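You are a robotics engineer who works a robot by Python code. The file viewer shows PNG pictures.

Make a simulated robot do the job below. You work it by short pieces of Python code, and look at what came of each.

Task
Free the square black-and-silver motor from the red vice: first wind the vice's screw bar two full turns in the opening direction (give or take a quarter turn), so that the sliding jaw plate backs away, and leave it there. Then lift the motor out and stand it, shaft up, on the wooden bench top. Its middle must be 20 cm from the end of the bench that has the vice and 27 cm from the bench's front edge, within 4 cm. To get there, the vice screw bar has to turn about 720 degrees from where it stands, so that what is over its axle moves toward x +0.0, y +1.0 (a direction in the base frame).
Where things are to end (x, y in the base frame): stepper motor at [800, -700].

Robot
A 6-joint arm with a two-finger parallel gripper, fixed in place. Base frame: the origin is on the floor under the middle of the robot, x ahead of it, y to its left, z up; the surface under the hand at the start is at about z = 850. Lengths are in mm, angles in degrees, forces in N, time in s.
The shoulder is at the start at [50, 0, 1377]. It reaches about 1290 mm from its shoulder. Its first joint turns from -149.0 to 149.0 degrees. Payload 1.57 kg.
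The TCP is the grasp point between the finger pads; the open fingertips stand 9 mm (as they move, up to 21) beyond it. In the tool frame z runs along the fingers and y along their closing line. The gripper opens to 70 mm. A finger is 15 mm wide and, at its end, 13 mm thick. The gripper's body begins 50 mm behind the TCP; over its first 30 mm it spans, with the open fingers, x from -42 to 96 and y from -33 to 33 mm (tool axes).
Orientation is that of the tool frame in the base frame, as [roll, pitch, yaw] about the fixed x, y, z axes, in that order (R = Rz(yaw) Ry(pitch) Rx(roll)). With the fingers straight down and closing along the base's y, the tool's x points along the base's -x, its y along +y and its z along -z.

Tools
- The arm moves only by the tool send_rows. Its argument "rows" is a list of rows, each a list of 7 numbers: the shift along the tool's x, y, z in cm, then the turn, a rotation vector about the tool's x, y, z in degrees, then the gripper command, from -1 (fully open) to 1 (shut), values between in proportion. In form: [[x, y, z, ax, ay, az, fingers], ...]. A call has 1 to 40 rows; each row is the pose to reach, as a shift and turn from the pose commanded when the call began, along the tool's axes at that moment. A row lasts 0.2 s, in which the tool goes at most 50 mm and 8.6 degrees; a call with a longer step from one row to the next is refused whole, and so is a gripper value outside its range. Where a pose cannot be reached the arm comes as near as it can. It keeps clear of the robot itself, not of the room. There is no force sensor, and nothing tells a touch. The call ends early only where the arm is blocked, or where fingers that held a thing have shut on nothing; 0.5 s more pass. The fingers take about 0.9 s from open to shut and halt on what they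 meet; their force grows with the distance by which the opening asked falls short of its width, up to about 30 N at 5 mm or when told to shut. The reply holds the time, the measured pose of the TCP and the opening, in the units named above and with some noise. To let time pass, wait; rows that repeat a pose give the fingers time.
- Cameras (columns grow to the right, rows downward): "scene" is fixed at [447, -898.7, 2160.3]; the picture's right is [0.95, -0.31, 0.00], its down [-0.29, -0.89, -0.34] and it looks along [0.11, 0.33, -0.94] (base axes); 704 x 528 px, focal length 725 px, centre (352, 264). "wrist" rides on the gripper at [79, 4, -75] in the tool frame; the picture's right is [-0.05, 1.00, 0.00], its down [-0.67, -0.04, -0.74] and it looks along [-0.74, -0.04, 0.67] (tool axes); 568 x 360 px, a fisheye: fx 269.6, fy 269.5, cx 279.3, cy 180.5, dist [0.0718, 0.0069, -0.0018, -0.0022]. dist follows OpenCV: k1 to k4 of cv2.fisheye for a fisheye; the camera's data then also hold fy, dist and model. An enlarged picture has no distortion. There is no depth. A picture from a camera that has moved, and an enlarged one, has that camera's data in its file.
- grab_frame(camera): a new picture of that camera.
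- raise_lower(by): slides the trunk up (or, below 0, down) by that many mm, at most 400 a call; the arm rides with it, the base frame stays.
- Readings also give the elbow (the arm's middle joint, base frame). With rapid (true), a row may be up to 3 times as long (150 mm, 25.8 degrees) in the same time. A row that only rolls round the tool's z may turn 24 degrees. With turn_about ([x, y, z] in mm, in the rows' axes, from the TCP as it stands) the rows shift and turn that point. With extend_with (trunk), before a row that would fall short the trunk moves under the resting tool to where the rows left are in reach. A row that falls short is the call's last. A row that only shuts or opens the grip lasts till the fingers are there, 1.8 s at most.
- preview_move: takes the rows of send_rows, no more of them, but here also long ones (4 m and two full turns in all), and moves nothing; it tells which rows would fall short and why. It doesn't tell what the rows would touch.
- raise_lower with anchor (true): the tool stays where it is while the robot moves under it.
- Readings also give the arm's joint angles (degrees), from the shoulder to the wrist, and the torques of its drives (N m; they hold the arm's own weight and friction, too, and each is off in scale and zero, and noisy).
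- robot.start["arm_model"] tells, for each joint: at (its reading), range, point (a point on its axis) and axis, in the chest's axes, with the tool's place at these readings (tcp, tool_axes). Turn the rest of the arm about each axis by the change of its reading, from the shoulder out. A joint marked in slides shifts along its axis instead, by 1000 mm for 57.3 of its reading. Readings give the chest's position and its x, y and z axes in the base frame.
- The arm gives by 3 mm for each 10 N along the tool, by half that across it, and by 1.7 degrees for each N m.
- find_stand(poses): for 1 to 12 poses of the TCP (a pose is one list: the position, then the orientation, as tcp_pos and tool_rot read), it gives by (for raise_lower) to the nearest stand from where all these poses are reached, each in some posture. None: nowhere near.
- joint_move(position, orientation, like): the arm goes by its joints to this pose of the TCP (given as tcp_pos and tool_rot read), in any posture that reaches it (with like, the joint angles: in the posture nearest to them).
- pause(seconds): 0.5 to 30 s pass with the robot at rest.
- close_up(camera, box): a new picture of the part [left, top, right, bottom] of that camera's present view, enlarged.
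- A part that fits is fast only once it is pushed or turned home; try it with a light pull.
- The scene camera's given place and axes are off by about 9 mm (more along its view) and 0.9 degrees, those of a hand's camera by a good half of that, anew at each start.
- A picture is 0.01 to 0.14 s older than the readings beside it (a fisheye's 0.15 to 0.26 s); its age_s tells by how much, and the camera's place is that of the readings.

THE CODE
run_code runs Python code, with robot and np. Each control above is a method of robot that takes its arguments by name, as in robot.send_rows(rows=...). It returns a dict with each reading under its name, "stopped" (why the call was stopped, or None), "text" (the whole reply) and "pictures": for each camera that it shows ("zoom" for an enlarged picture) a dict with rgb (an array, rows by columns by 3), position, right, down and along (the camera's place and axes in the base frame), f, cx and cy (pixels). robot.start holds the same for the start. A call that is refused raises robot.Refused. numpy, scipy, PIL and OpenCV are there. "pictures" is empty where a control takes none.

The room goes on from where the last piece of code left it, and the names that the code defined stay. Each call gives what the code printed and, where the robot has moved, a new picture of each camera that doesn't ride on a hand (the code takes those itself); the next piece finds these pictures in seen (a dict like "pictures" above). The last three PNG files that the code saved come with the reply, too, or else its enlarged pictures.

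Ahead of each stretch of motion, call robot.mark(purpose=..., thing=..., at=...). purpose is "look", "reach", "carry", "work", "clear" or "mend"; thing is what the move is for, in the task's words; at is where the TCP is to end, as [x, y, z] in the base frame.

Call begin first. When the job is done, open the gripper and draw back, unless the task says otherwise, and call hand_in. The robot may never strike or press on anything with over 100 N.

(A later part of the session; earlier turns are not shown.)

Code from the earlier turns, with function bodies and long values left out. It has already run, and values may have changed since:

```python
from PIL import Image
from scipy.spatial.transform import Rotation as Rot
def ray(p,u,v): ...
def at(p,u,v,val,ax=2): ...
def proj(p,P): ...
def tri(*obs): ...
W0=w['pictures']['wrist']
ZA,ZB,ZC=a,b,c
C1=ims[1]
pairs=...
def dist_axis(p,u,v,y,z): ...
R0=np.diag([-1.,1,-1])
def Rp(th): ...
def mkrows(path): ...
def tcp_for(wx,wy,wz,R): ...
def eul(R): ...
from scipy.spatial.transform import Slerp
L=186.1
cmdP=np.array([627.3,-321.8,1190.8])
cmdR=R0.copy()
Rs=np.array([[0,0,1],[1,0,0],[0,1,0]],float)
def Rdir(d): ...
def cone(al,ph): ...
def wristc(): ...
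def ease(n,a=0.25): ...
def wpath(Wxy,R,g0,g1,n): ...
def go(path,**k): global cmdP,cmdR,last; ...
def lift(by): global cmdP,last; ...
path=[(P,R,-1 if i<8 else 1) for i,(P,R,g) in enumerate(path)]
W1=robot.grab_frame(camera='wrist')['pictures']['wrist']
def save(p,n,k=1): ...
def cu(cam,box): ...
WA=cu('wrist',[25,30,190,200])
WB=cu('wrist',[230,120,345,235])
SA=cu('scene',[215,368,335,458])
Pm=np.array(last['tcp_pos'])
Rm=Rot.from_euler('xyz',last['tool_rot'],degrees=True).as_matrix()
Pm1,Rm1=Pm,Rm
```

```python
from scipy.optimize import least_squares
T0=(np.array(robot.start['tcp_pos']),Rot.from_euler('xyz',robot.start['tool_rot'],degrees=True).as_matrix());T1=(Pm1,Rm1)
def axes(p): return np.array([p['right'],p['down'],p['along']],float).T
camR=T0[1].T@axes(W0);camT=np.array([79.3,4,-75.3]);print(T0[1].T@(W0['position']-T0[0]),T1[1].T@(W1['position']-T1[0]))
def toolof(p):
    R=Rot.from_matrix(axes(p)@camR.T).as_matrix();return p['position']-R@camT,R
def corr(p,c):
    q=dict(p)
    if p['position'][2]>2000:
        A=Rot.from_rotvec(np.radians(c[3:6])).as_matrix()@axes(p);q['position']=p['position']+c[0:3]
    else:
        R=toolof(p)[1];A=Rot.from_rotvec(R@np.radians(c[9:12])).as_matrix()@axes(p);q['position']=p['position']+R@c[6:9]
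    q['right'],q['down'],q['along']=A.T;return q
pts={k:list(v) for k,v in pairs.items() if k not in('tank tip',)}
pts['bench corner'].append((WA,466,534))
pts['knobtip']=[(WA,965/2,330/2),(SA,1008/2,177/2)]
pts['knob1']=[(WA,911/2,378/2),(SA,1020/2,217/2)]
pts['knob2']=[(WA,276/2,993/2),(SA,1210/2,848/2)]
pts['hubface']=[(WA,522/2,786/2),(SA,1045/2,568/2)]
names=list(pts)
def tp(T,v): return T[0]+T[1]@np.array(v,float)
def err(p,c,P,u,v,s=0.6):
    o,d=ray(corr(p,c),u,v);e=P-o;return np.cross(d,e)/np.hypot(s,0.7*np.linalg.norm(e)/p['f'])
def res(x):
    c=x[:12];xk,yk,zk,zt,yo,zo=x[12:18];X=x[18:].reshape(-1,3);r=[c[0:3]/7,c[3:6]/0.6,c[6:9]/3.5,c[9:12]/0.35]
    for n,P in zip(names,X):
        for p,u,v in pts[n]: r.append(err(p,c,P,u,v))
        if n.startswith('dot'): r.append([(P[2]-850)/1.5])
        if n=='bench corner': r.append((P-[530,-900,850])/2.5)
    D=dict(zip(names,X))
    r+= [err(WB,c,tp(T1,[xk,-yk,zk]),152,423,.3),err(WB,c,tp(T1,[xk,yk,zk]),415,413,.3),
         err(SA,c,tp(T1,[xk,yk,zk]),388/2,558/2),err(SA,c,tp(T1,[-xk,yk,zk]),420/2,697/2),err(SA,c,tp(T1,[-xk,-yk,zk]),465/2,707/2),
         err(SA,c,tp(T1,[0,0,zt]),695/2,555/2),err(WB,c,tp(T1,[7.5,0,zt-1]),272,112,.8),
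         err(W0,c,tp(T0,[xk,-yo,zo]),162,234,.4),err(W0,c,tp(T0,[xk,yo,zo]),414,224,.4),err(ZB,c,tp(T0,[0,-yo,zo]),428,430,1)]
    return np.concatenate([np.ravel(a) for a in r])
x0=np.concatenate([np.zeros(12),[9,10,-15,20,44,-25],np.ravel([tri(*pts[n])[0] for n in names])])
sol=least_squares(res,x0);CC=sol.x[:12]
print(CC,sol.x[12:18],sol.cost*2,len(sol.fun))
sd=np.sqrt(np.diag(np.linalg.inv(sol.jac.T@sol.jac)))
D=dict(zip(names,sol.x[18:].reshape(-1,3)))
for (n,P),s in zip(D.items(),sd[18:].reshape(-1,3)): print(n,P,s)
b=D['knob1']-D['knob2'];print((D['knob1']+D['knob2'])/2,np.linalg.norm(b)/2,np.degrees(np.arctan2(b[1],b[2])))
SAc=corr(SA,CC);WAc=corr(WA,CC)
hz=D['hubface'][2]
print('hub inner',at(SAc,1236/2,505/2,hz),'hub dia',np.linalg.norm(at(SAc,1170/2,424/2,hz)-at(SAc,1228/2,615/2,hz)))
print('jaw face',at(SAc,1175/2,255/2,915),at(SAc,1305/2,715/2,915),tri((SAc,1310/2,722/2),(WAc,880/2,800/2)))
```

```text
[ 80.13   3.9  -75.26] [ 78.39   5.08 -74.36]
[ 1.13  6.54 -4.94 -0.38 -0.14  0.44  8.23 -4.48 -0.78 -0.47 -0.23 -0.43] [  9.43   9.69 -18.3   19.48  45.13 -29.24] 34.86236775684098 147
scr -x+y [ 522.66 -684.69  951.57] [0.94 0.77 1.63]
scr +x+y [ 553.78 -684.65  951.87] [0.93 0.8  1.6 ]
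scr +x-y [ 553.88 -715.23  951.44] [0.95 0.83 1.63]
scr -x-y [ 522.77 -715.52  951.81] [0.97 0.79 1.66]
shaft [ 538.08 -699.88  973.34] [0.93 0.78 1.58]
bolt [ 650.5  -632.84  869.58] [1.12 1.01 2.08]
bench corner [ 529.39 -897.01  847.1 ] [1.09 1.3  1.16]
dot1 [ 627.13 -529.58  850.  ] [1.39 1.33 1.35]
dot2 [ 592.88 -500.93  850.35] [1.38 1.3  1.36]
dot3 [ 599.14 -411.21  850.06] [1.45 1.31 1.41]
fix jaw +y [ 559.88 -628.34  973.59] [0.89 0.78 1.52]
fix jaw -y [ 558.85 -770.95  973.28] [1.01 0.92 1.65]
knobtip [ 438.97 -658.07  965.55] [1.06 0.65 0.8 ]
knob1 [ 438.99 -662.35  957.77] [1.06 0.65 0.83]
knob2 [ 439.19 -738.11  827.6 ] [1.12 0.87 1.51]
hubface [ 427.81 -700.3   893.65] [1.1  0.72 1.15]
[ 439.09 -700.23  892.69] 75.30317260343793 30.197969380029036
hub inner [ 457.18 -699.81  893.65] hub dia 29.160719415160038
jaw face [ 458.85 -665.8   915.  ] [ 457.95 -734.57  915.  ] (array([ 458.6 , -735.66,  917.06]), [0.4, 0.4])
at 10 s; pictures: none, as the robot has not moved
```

```python
AL=14.8;XW=250.5
robot.mark(purpose='reach',thing='vice screw bar',at=[430,-706,941])
lift(-83)
W2=robot.grab_frame(camera='wrist')['pictures']['wrist']
print('pred',[proj(corr(W2,CC),D[k])*2 for k in('hubface','knob1','knob2')])
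save(W2,'a',2)
path=wpath([XW,-700],cone(AL,-7),1,1,8)
pv=robot.preview_move(rows=mkrows(path))['text'];print(pv)
if 'every row' in pv and last['stopped'] is None: go(path)
W3=robot.grab_frame(camera='wrist')['pictures']['wrist'];save(W3,'b',2)
SB=cu('scene',[265,368,385,458]);save(SB,'c',2)
```

```text
t: 11.3
tcp_pos: [367.0, -702.1, 929.7]
tool_rot: [78.4, -0.2, 87.8]
width: 0.0
joint angles: [79.0, 0.0, 6.8, 6.3, 101.9, -77.1, -2.5]
joint torques: [0.08, -0.06, -0.14, 0.11, 1.09, -0.03, 0.06]
elbow: [168.1, -597.6, 892.8]
trunk travel left (down, up): [-389.0, 581.0]
chest position: [0.6, -0.9, 893.6]
chest axes: [[1.0, 0.0, 0.0], [0.0, 1.0, 0.0], [0.0, 0.0, 1.0]]
cmd [ 367.23 -703.55  931.07]
pred [array([399.05, 223.5 ]), array([608.85,  49.27]), array([249.94, 329.48])]
every row is in reach
t: 13.1
tcp_pos: [431.1, -706.8, 941.0]
tool_rot: [75.5, -0.3, 88.3]
width: 0.0
joint angles: [74.0, 0.0, 7.4, 6.9, 105.2, -73.0, -4.4]
joint torques: [0.29, -0.06, -0.39, -0.41, 1.18, -0.04, 0.06]
elbow: [225.8, -605.6, 894.8]
joints allow a turn about the tool's z of: [170.0, -160.0]
trunk travel left (down, up): [-389.0, 581.0]
chest position: [0.4, 0.1, 894.4]
chest axes: [[1.0, 0.0, -0.0001], [0.0, 1.0, 0.0001], [0.0001, -0.0001, 1.0]]
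cmd [ 430.43 -705.79  941.08] [75.31 -0.23 88.22]
at 13 s; pictures: scene, a.png, b.png, c.png
```

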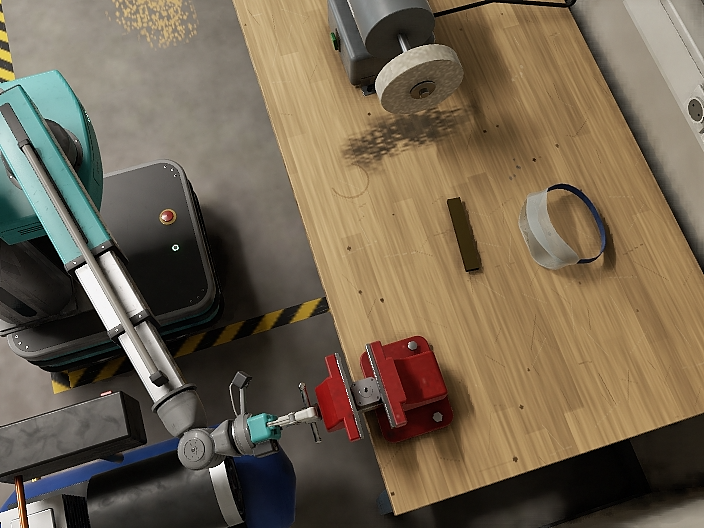

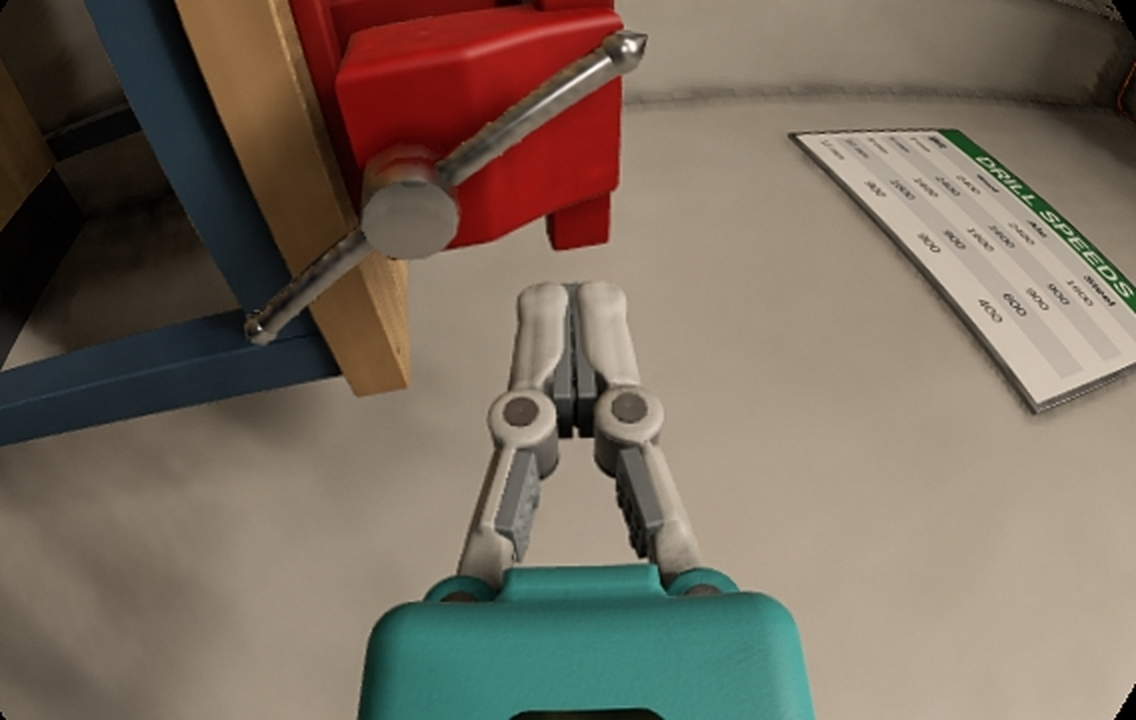

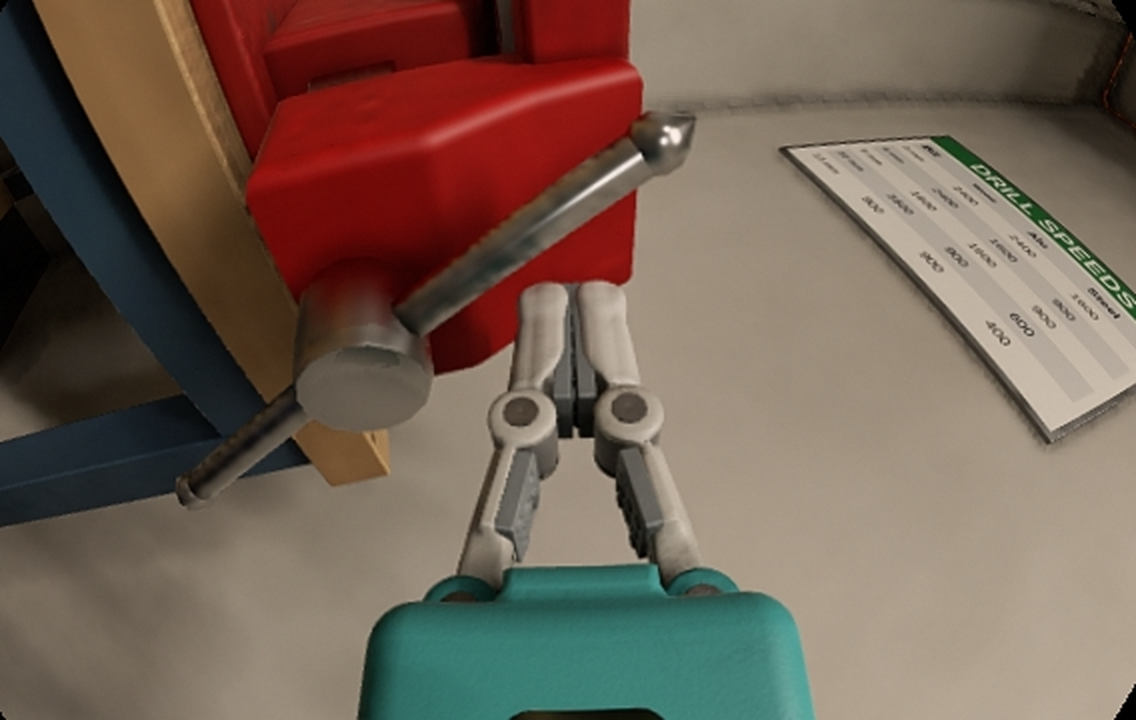

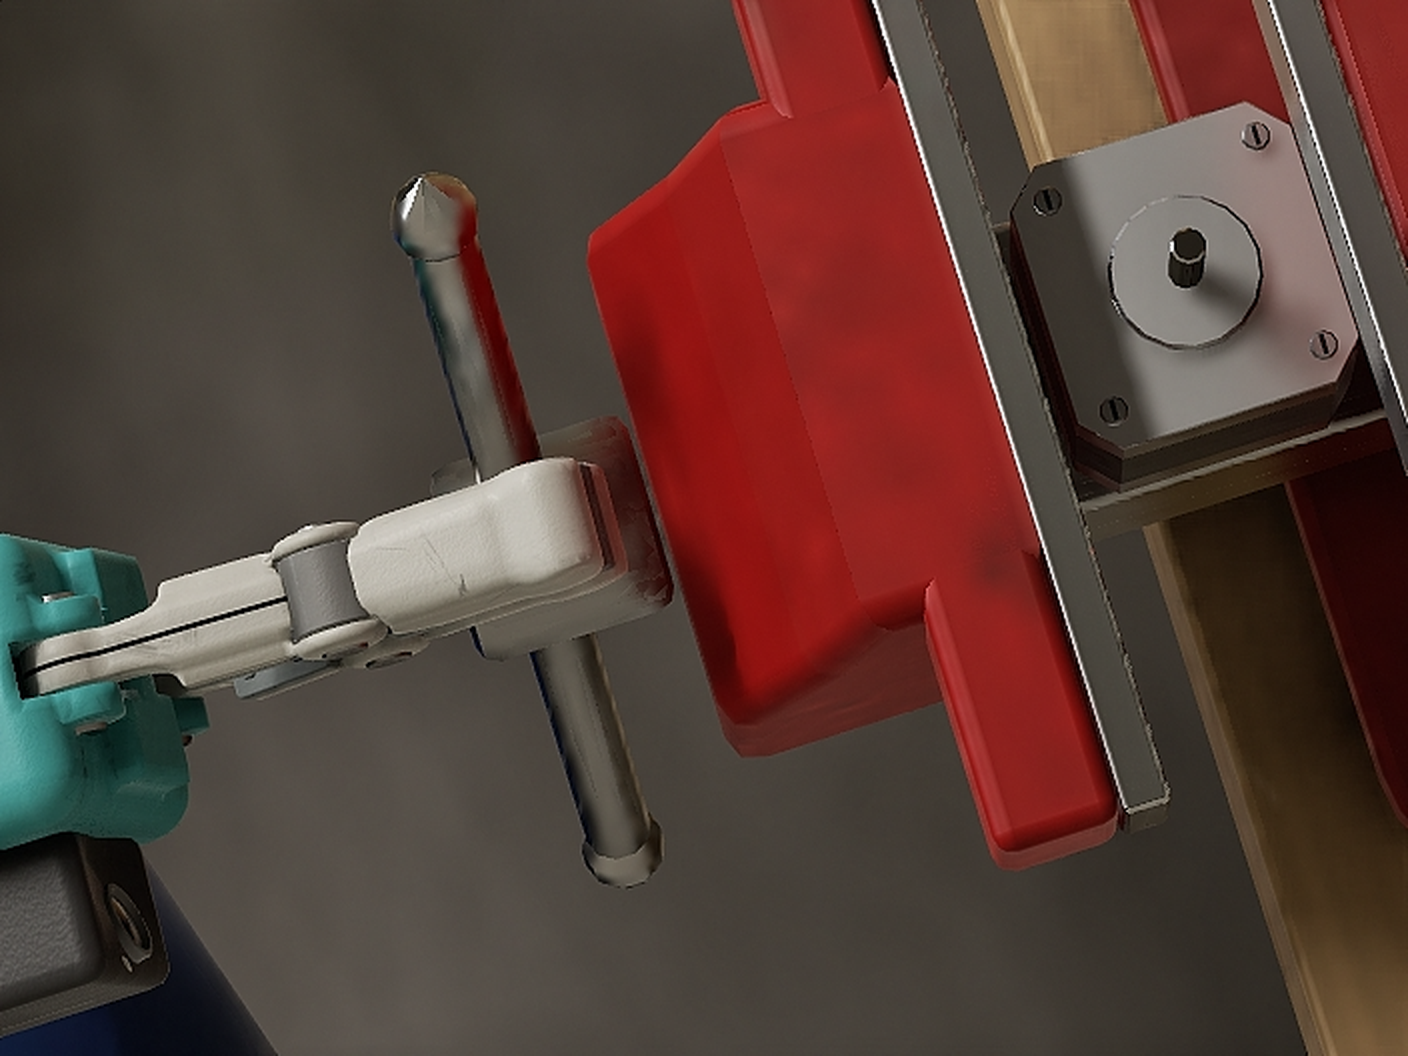

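```python
pts['knobtip']+=[(W2,647/2,39/2),(W3,695/2,120/2)]
pts['knob1']+=[(W2,624/2,51/2),(W3,661/2,142/2)]
pts['knob2']+=[(W2,260/2,328/2),(W3,194/2,491/2)]
pts['hubface']+=[(W2,410/2,220/2),(W3,363/2,390/2)]
pts['bench corner']+=[(W2,410/2,387/2),(W3,390/2,474/2)]
sol=least_squares(res,sol.x);CC=sol.x[:12]
print(CC,sol.x[12:18],sol.cost*2,len(sol.fun))
D=dict(zip(names,sol.x[18:].reshape(-1,3)))
for n,P in D.items(): print(n,P)
b=D['knob1']-D['knob2'];print((D['knob1']+D['knob2'])/2,np.linalg.norm(b)/2,np.degrees(np.arctan2(b[1],b[2])))
def crank(ph0,ph1,x0,x1,n,a=0.15,dz=0,y=-700):
    out=[];wz=wristc()[2]
    for s in ease(n,a):
        d=cone(AL,ph0+(ph1-ph0)*s)[:,2]+np.array([0,0,dz/196]);R=Rdir(d)
        out.append((np.array([x0+(x1-x0)*s,y,wz])+L*R[:,2],R,1))
    return out
path=crank(-7,191,XW,XW-2.5,20,0.25)
print(robot.preview_move(rows=mkrows(path))['text'])
```

```text
[-0.61 -1.02 -3.81 -0.01 -0.17  0.49  7.21 -4.76 -2.96 -0.71  0.15 -0.45] [  9.18   9.65 -20.14  17.85  44.87 -31.15] 220.80186510465663 177
scr -x+y [ 521.54 -684.    952.06]
scr +x+y [ 552.71 -683.9   952.21]
scr +x-y [ 552.83 -714.55  951.62]
scr -x-y [ 521.66 -714.89  952.15]
shaft [ 537.03 -699.32  973.66]
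bolt [ 649.47 -631.36  869.89]
bench corner [ 529.17 -894.6   850.13]
dot1 [ 625.86 -527.95  850.27]
dot2 [ 591.55 -499.33  850.69]
dot3 [ 597.8  -409.43  850.44]
fix jaw +y [ 558.85 -627.59  974.18]
fix jaw -y [ 557.88 -770.5   973.14]
knobtip [ 437.28 -658.03  966.4 ]
knob1 [ 437.04 -661.78  959.53]
knob2 [ 438.51 -736.99  831.49]
hubface [ 427.06 -699.14  896.22]
[ 437.78 -699.39  895.51] 74.24928731683727 30.428631044562316
every row is in reach
at 13 s; pictures: scene
```

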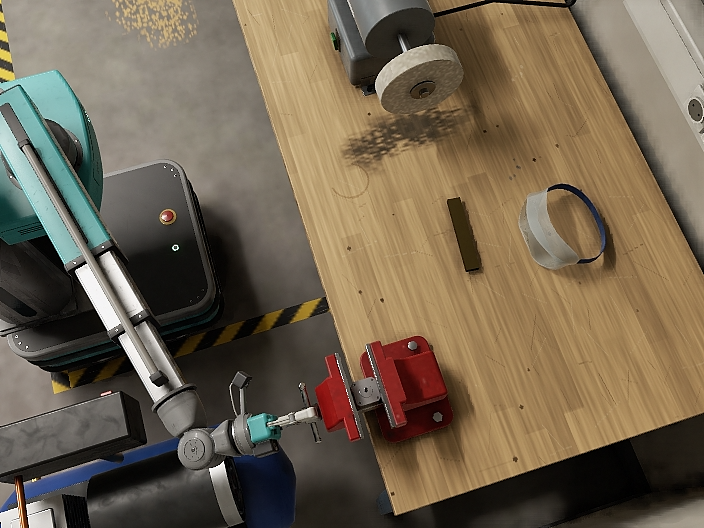

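```python
path=crank(-7,191,XW,XW-2.5,20,0.25,dz=1)
robot.mark(purpose='work',thing='vice screw bar',at=[float(v) for v in path[-1][0]])
go(path)
W4=robot.grab_frame(camera='wrist')['pictures']['wrist'];save(W4,'b',2)
SC=cu('scene',[265,368,385,458]);save(SC,'c',2)
```

```text
t: 17.5
tcp_pos: [427.8, -708.2, 847.2]
tool_rot: [104.1, 0.5, 87.1]
width: 0.0
joint angles: [74.2, 0.0, 7.3, 6.9, 75.1, -71.8, 4.3]
joint torques: [0.27, -0.06, 1.75, 1.64, 1.12, 0.32, 0.09]
elbow: [217.9, -603.0, 892.5]
joints allow a turn about the tool's z of: [160.0, -170.0]
trunk travel left (down, up): [-389.0, 581.0]
chest position: [-0.2, 0.0, 892.5]
chest axes: [[1.0, 0.0, 0.0001], [0.0, 1.0, -0.0001], [-0.0001, 0.0001, 1.0]]
cmd [ 428.15 -709.08  848.13] [104.24   0.35  87.2 ]
at 17 s; pictures: scene, b.png, c.png
```

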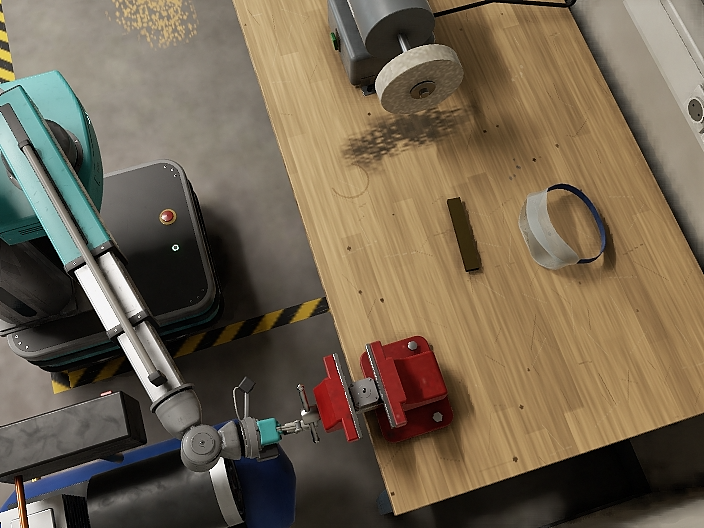

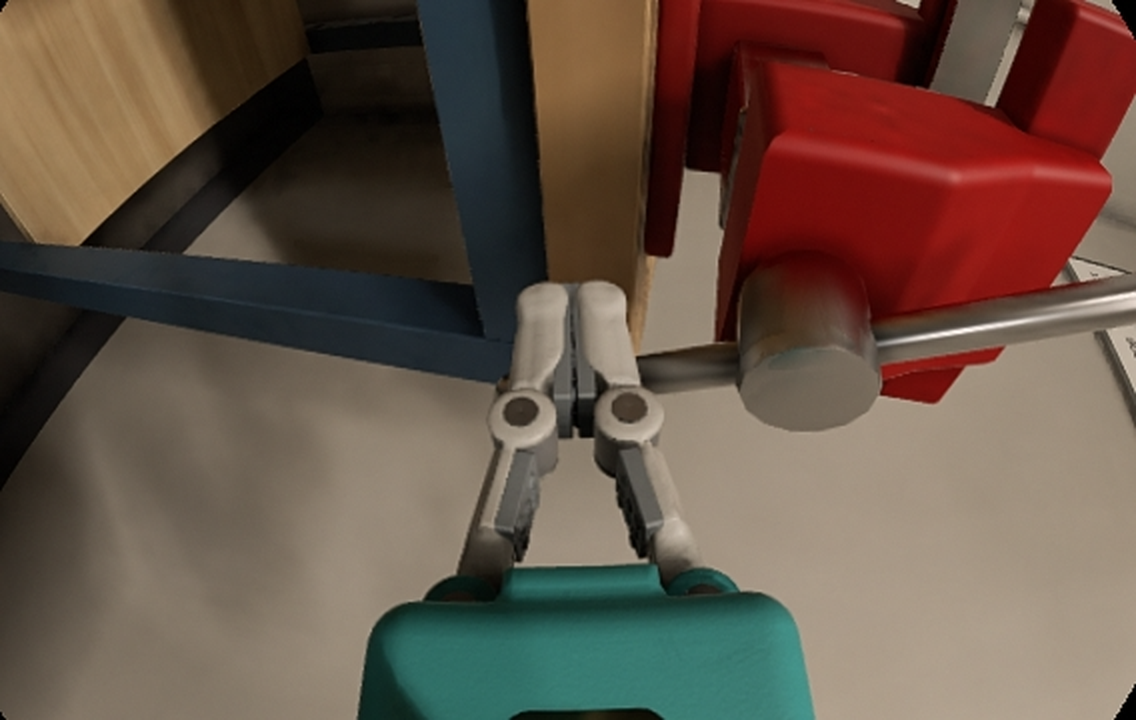

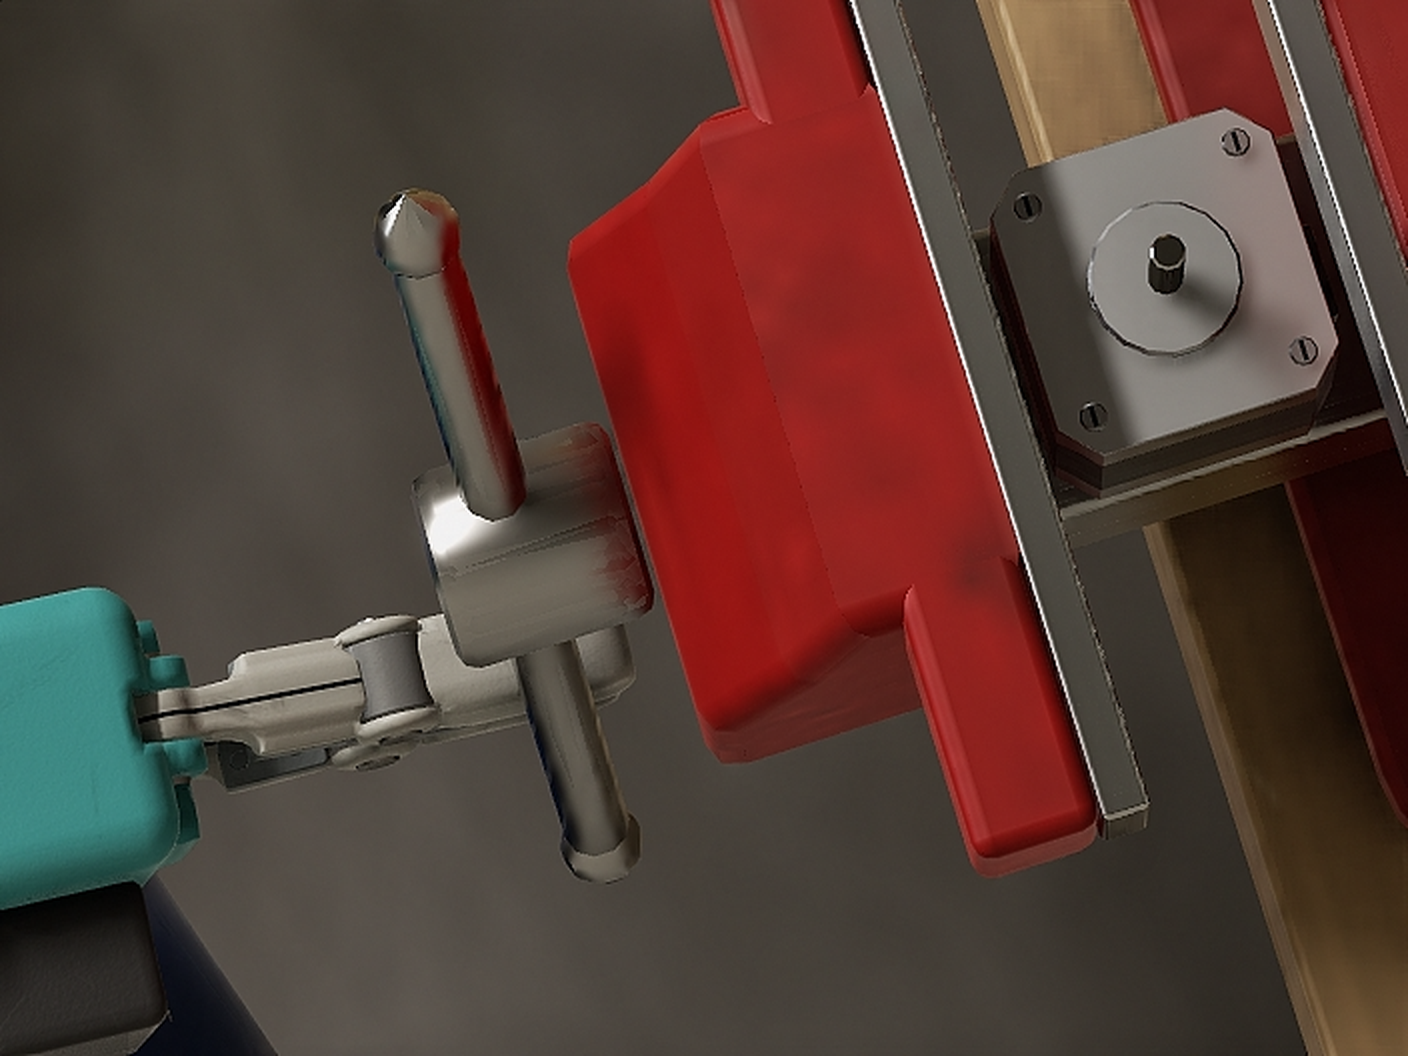

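```python
path=crank(191,732,XW-2.5,XW-12.5,40,0.1,dz=1)
pv=robot.preview_move(rows=mkrows(path))['text'];print(pv)
robot.mark(purpose='work',thing='vice screw bar',at=[float(v) for v in path[-1][0]])
if 'every row' in pv: go(path)
W5=robot.grab_frame(camera='wrist')['pictures']['wrist'];save(W5,'b',2)
SD=cu('scene',[265,368,385,458]);save(SD,'c',2)
```

```text
every row is in reach
t: 25.9
tcp_pos: [417.2, -689.1, 940.7]
tool_rot: [75.6, 0.2, 93.2]
width: 0.0
joint angles: [75.0, 0.0, 7.2, 6.8, 104.8, -78.6, -3.2]
joint torques: [-0.53, -0.06, -1.12, -1.09, 0.67, -0.26, 0.05]
elbow: [212.9, -602.7, 893.5]
joints allow a turn about the tool's z of: [170.0, -160.0]
trunk travel left (down, up): [-389.0, 581.0]
chest position: [0.3, 1.5, 894.6]
chest axes: [[1.0, 0.0, 0.0002], [0.0, 1.0, 0.0001], [-0.0002, -0.0001, 1.0]]
cmd [ 417.69 -690.13  941.29] [75.25  0.39 93.04]
at 26 s; pictures: scene, b.png, c.png
```

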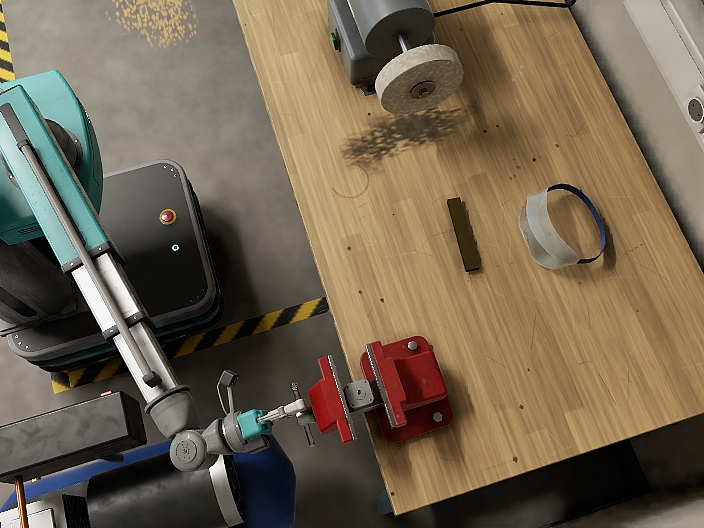

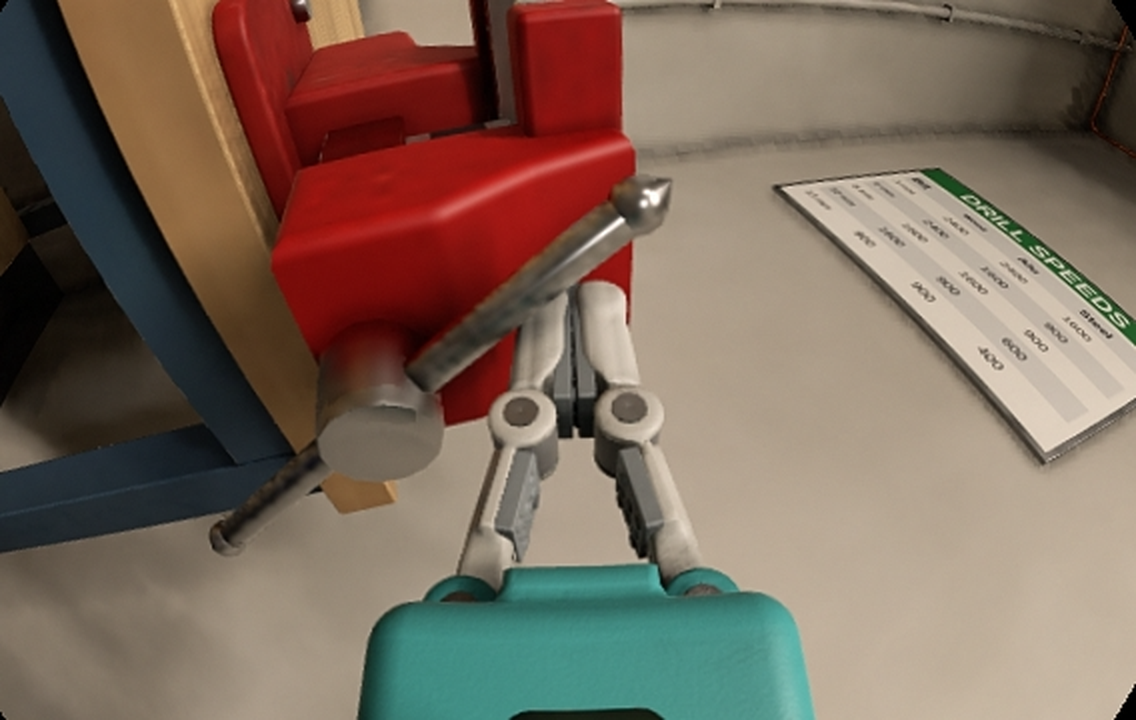

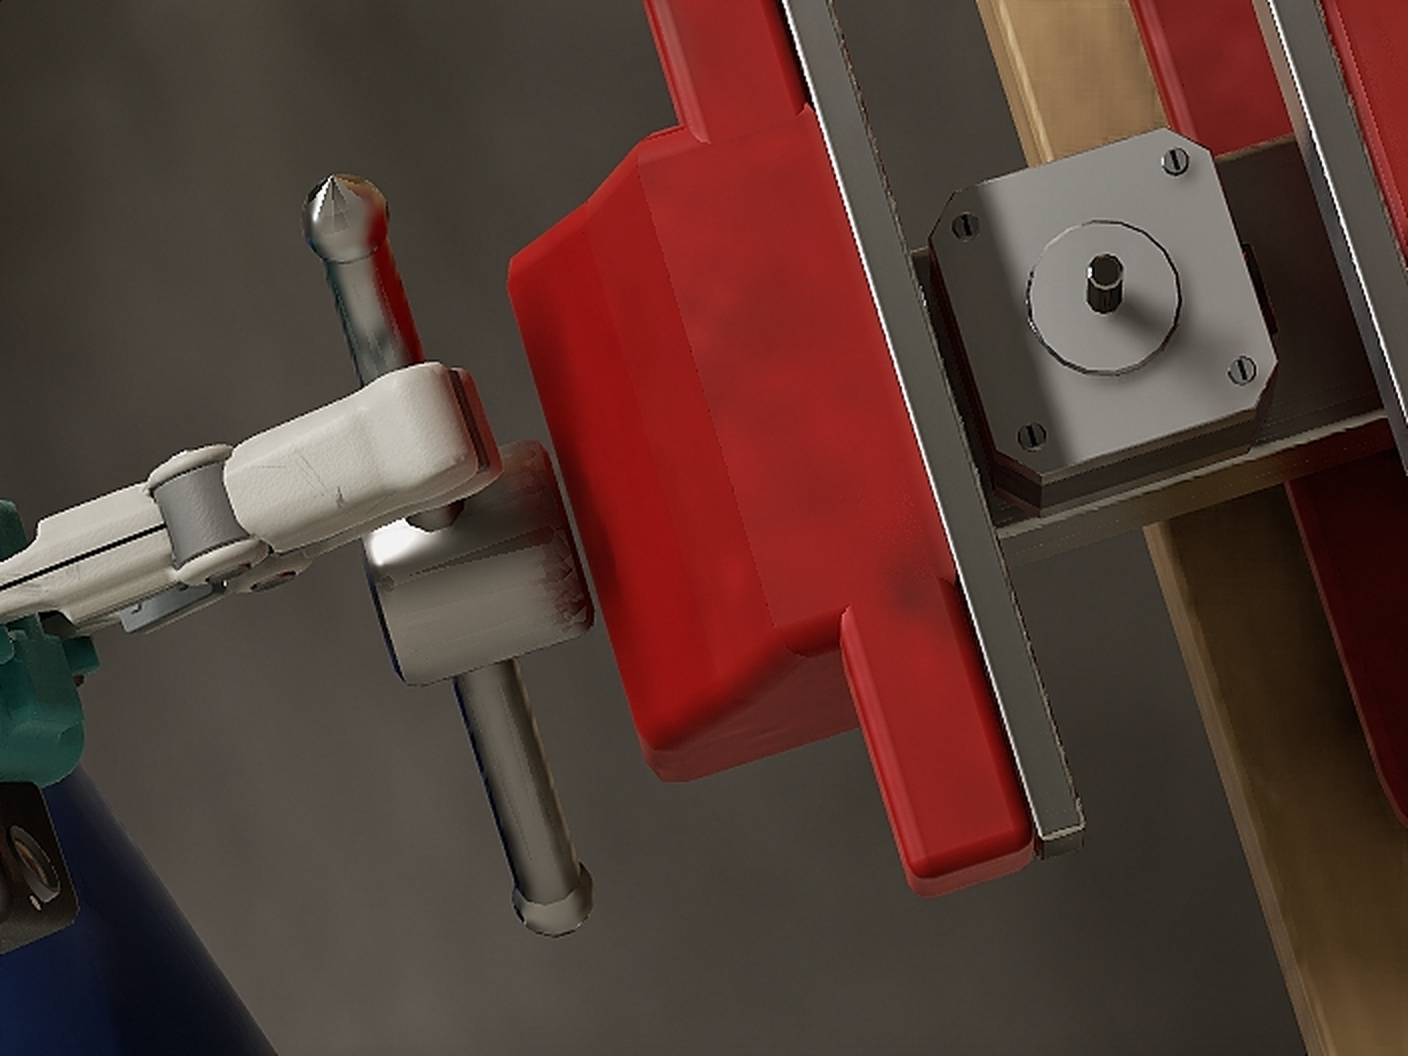

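```python
CC1=np.array([1.13,6.54,-4.94,-0.38,-0.14,0.44,8.23,-4.48,-0.78,-0.47,-0.23,-0.43])
for c in (CC1,CC):
    s=corr(SD,c);sc=[at(s,u/2,v/2,952) for u,v in [(965,226),(1175,160),(1242,370),(1031,436)]]
    print('motor',np.mean(sc,0),np.degrees(np.arctan2(*(sc[1]-sc[0]+sc[2]-sc[3])[[1,0]])))
    k=at(s,346/2,218/2,956);print('knob',k,np.degrees(np.arcsin((k[1]+700)/75)))
    q=corr(C1,c);print([at(q,u,v,-678.8,1) for u,v in [(160,393),(228,395),(240,490),(301,483)]])
robot.mark(purpose='clear',thing='vice screw bar',at=[418,-690,1246])
lift(305)
path=wpath([526,-700],R0,1,-1,20)
path=[(P,R,1 if i<5 else -1) for i,(P,R,g) in enumerate(path)]
print(max(np.degrees(Rot.from_matrix(path[i][1].T@path[i+1][1]).magnitude()) for i in range(len(path)-1)))
pv=robot.preview_move(rows=mkrows(path))['text'];print(pv)
robot.mark(purpose='reach',thing='stepper motor',at=[526,-700,937])
if 'every row' in pv and last['stopped'] is None: go(path)
W6=robot.grab_frame(camera='wrist')['pictures']['wrist'];save(W6,'b',2)
WC=cu('wrist',[190,40,390,240]);save(WC,'c',2)
```

```text
motor [ 526.17 -699.97  952.  ] -0.026012316294518473
knob [ 427.29 -657.96  956.  ] 34.096115355106264
[array([ 517.49, -678.8 ,  946.73]), array([ 517.65, -678.8 ,  913.19]), array([ 554.19, -678.8 ,  949.48]), array([ 554.63, -678.8 ,  911.51])]
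motor [ 525.08 -699.31  952.  ] 0.028430688230100937
knob [ 425.95 -657.28  956.  ] 34.72383558418158
[array([ 516.46, -678.8 ,  946.66]), array([ 516.39, -678.8 ,  912.89]), array([ 553.28, -678.8 ,  949.18]), array([ 553.48, -678.8 ,  910.94])]
t: 29.8
tcp_pos: [418.2, -689.6, 1245.9]
tool_rot: [75.5, 0.2, 93.2]
width: 0.0
joint angles: [75.0, 0.0, 7.2, 6.8, 104.9, -78.6, -3.2]
joint torques: [0.6, -0.06, -0.14, -0.17, 1.22, -0.06, 0.01]
elbow: [214.5, -604.8, 1197.0]
trunk travel left (down, up): [-694.0, 276.0]
chest position: [-0.6, -0.1, 1198.8]
chest axes: [[1.0, 0.0, 0.0001], [0.0, 1.0, 0.0], [-0.0001, 0.0, 1.0]]
cmd [ 417.69 -690.13 1246.29]
7.770506432952437
every row is in reach
t: 34.4
tcp_pos: [524.8, -699.7, 1012.8]
tool_rot: [179.8, 0.2, -179.9]
width: 70.2
joint angles: [55.9, 0.0, 10.6, 10.3, 0.3, -90.0, -56.0]
joint torques: [0.62, -0.05, 0.21, 0.21, 0.05, 0.0, 0.03]
elbow: [470.4, -615.9, 1197.7]
joints allow a turn about the tool's z of: [220.0, -110.0]
trunk travel left (down, up): [-694.0, 276.0]
chest position: [-0.4, -0.1, 1198.5]
chest axes: [[1.0, 0.0, -0.0001], [0.0, 1.0, 0.0], [0.0001, 0.0, 1.0]]
cmd [ 526.  -700.  1012.8] [180.   0. 180.]
at 34 s; pictures: scene, b.png, c.png
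```

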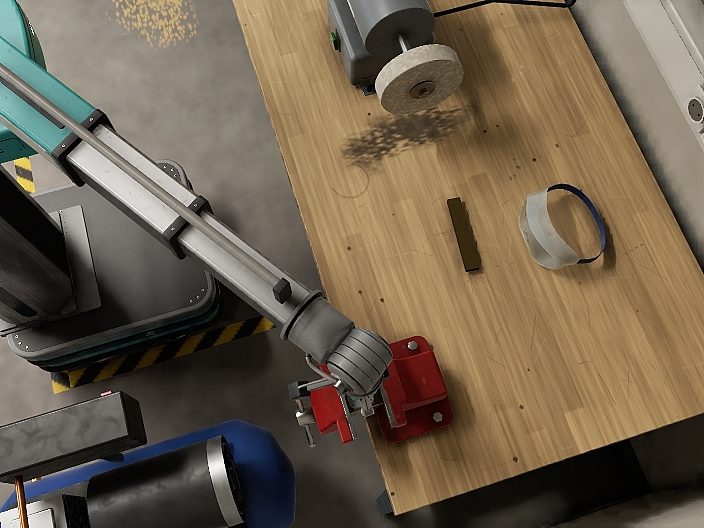

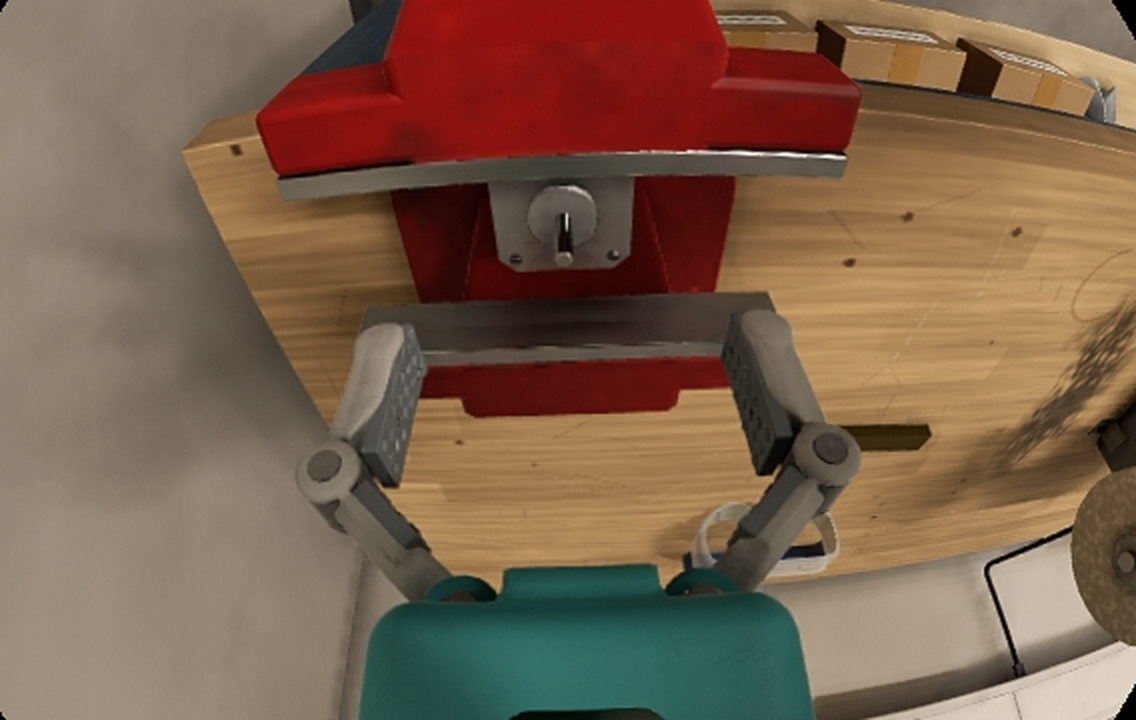

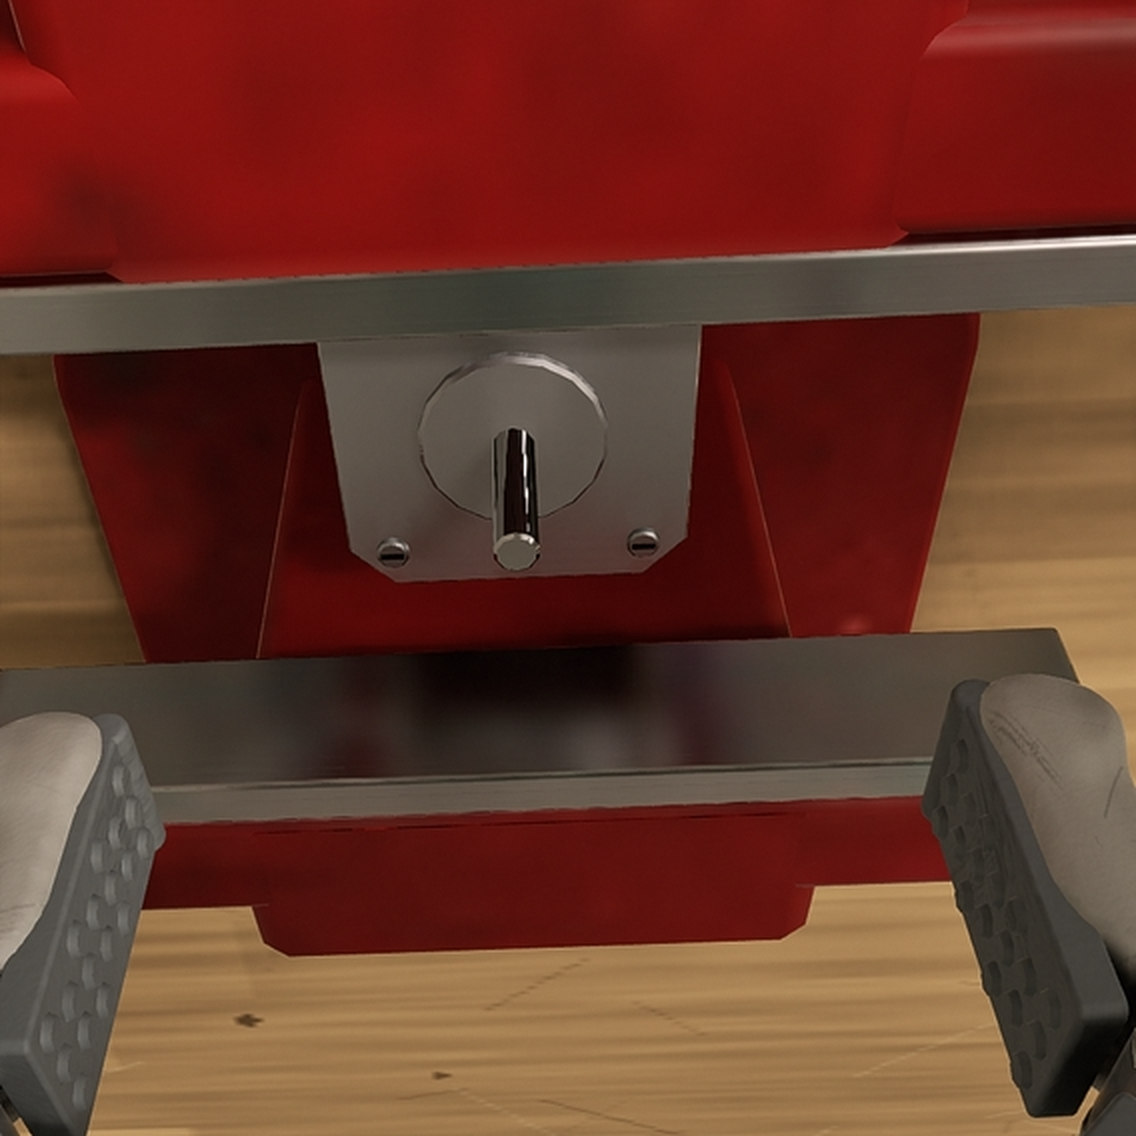

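```python
for c in (CC1,CC):
    s=corr(SD,c);q=corr(WC,c);w=corr(W6,c)
    print(tri((s,1175/2,160/2),(q,642/2,543/2)),tri((s,1242/2,370/2),(q,393/2,554/2)),tri((s,1105/2,270/2),(q,517/2,551/2)))
    for zz in (948,952,956):
        a,b=at(q,642/2,543/2,zz),at(q,393/2,554/2,zz);print(zz,(a+b)/2-[15.5,0,0],np.linalg.norm(a-b))
    print('jaw',tri((s,1084/2,826/2),(w,281/2,199/2)))
```

```text
(array([ 541.77, -684.72,  952.04]), [0.3, 0.3]) (array([ 541.67, -715.67,  952.2 ]), [0.1, 0.1]) (array([ 526.14, -699.99,  972.71]), [0.3, 0.3])
948 [ 529.35 -700.44  948.  ] 31.69981356824078
952 [ 526.25 -700.41  952.  ] 30.792434324864082
956 [ 523.15 -700.38  956.  ] 29.885055081487273
jaw (array([ 500.11, -771.28,  973.44]), [0.5, 0.5])
(array([ 540.43, -684.61,  955.49]), [0.3, 0.3]) (array([ 540.45, -715.33,  955.26]), [0.1, 0.1]) (array([ 524.85, -699.91,  976.26]), [0.1, 0.1])
948 [ 530.56 -700.1   948.  ] 32.03155159514502
952 [ 527.5  -700.09  952.  ] 31.12880541528566
956 [ 524.45 -700.07  956.  ] 30.22605923542619
jaw (array([ 499.41, -770.86,  975.74]), [0.1, 0.1])
at 34 s; pictures: none, as the robot has not moved
```

```python
robot.mark(purpose='reach',thing='stepper motor',at=[526,-700,938])
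lift(-75)
if last['stopped'] is None: go([(cmdP.copy(),cmdR.copy(),1)])
W7=robot.grab_frame(camera='wrist')['pictures']['wrist'];save(W7,'b',2)
WD=cu('wrist',[210,100,370,260]);save(WD,'c',1)
```

```text
t: 35.9
tcp_pos: [524.9, -698.1, 938.5]
tool_rot: [179.8, 0.2, -179.9]
width: 70.2
joint angles: [55.8, 0.0, 10.6, 10.3, 0.3, -90.0, -55.9]
joint torques: [0.01, -0.06, -0.19, 0.09, -0.01, -0.02, 0.0]
elbow: [467.0, -613.6, 1120.4]
trunk travel left (down, up): [-619.0, 351.0]
chest position: [-0.4, 0.2, 1123.1]
chest axes: [[1.0, 0.0, 0.0], [0.0, 1.0, 0.0], [0.0, 0.0, 1.0]]
cmd [ 526.  -700.   937.8]
t: 37.2
tcp_pos: [525.0, -698.3, 938.5]
tool_rot: [-179.9, 0.2, -179.9]
width: 41.8
joint angles: [55.8, 0.0, 10.6, 10.3, -0.1, -89.8, -55.8]
joint torques: [0.37, -0.05, 0.13, -0.24, 0.06, -0.05, -0.01]
elbow: [465.9, -617.2, 1123.0]
joints allow a turn about the tool's z of: [220.0, -110.0]
trunk travel left (down, up): [-619.0, 351.0]
chest position: [-0.5, 0.3, 1123.1]
chest axes: [[1.0, 0.0, 0.0], [0.0, 1.0, 0.0], [0.0, 0.0, 1.0]]
cmd [ 526.  -700.   937.8] [180.   0. 180.]
at 37 s; pictures: scene, b.png, c.png
```

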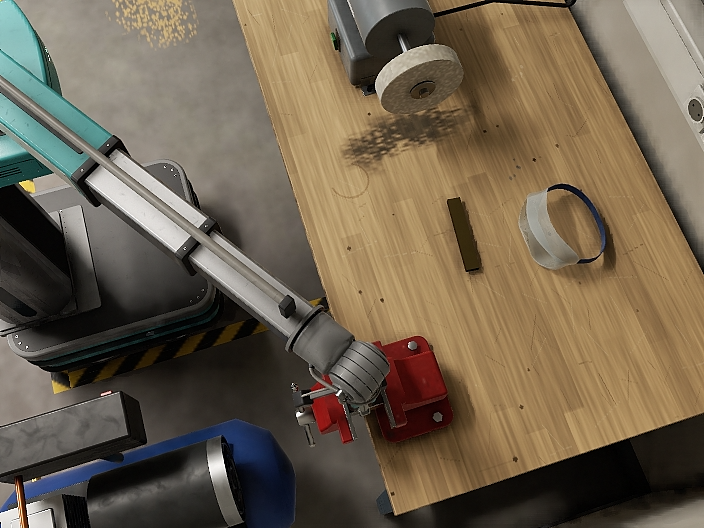

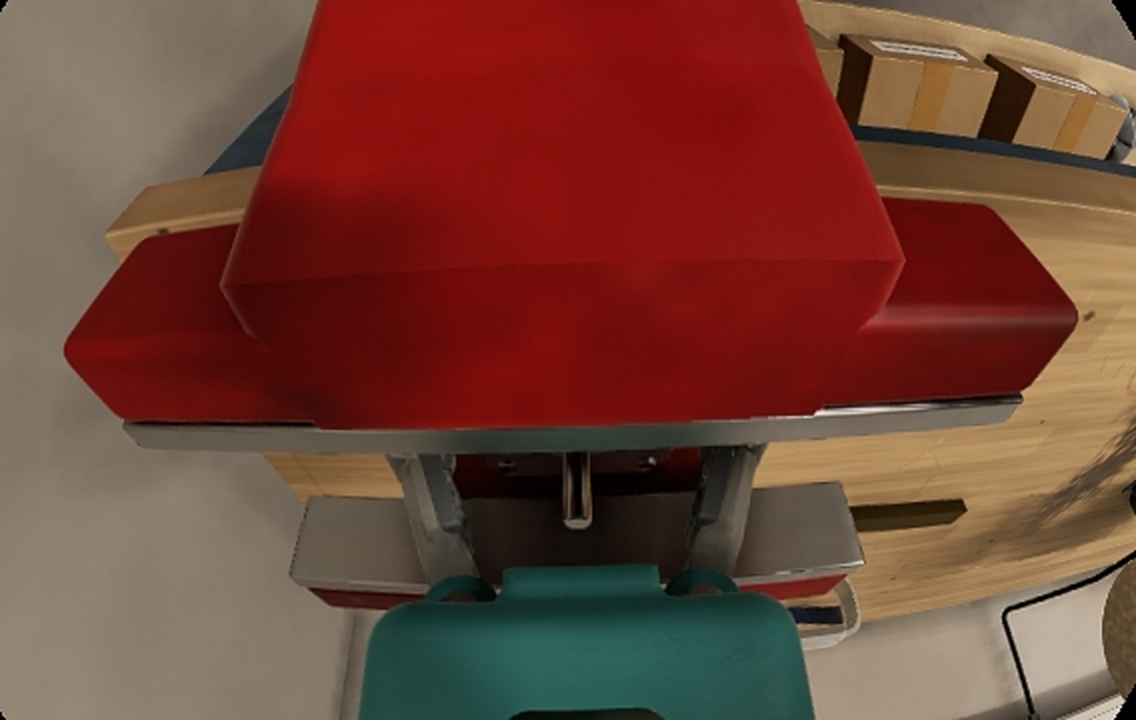

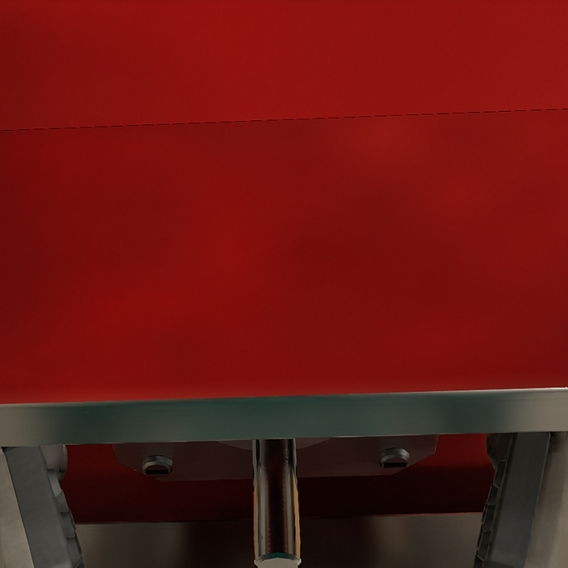

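```python
q=corr(WC,CC1);w=corr(W7,CC1);w6=corr(W6,CC1)
print('fixed plate lower edge',at(q,1057/2,628/2,559.3,0),tri((q,1057/2,628/2),(w,842/2,482/2)),tri((w6,366/2,308/2),(w,309/2,496/2)))
print('sliding plate inner top edge',at(q,500/2,334/2,973.5),at(w,570/2,451/2,973.5))
SE=cu('scene',[280,350,420,455]);save(SE,'c',2)
```

```text
fixed plate lower edge [ 559.3  -629.55  951.15] (array([ 559.17, -629.94,  951.44]), [0.3, 0.3]) (array([ 559.18, -771.32,  951.07]), [0.0, 0.0])
sliding plate inner top edge [ 500.88 -700.93  973.5 ] [ 501.5  -700.47  973.5 ]
at 37 s; pictures: c.png
```

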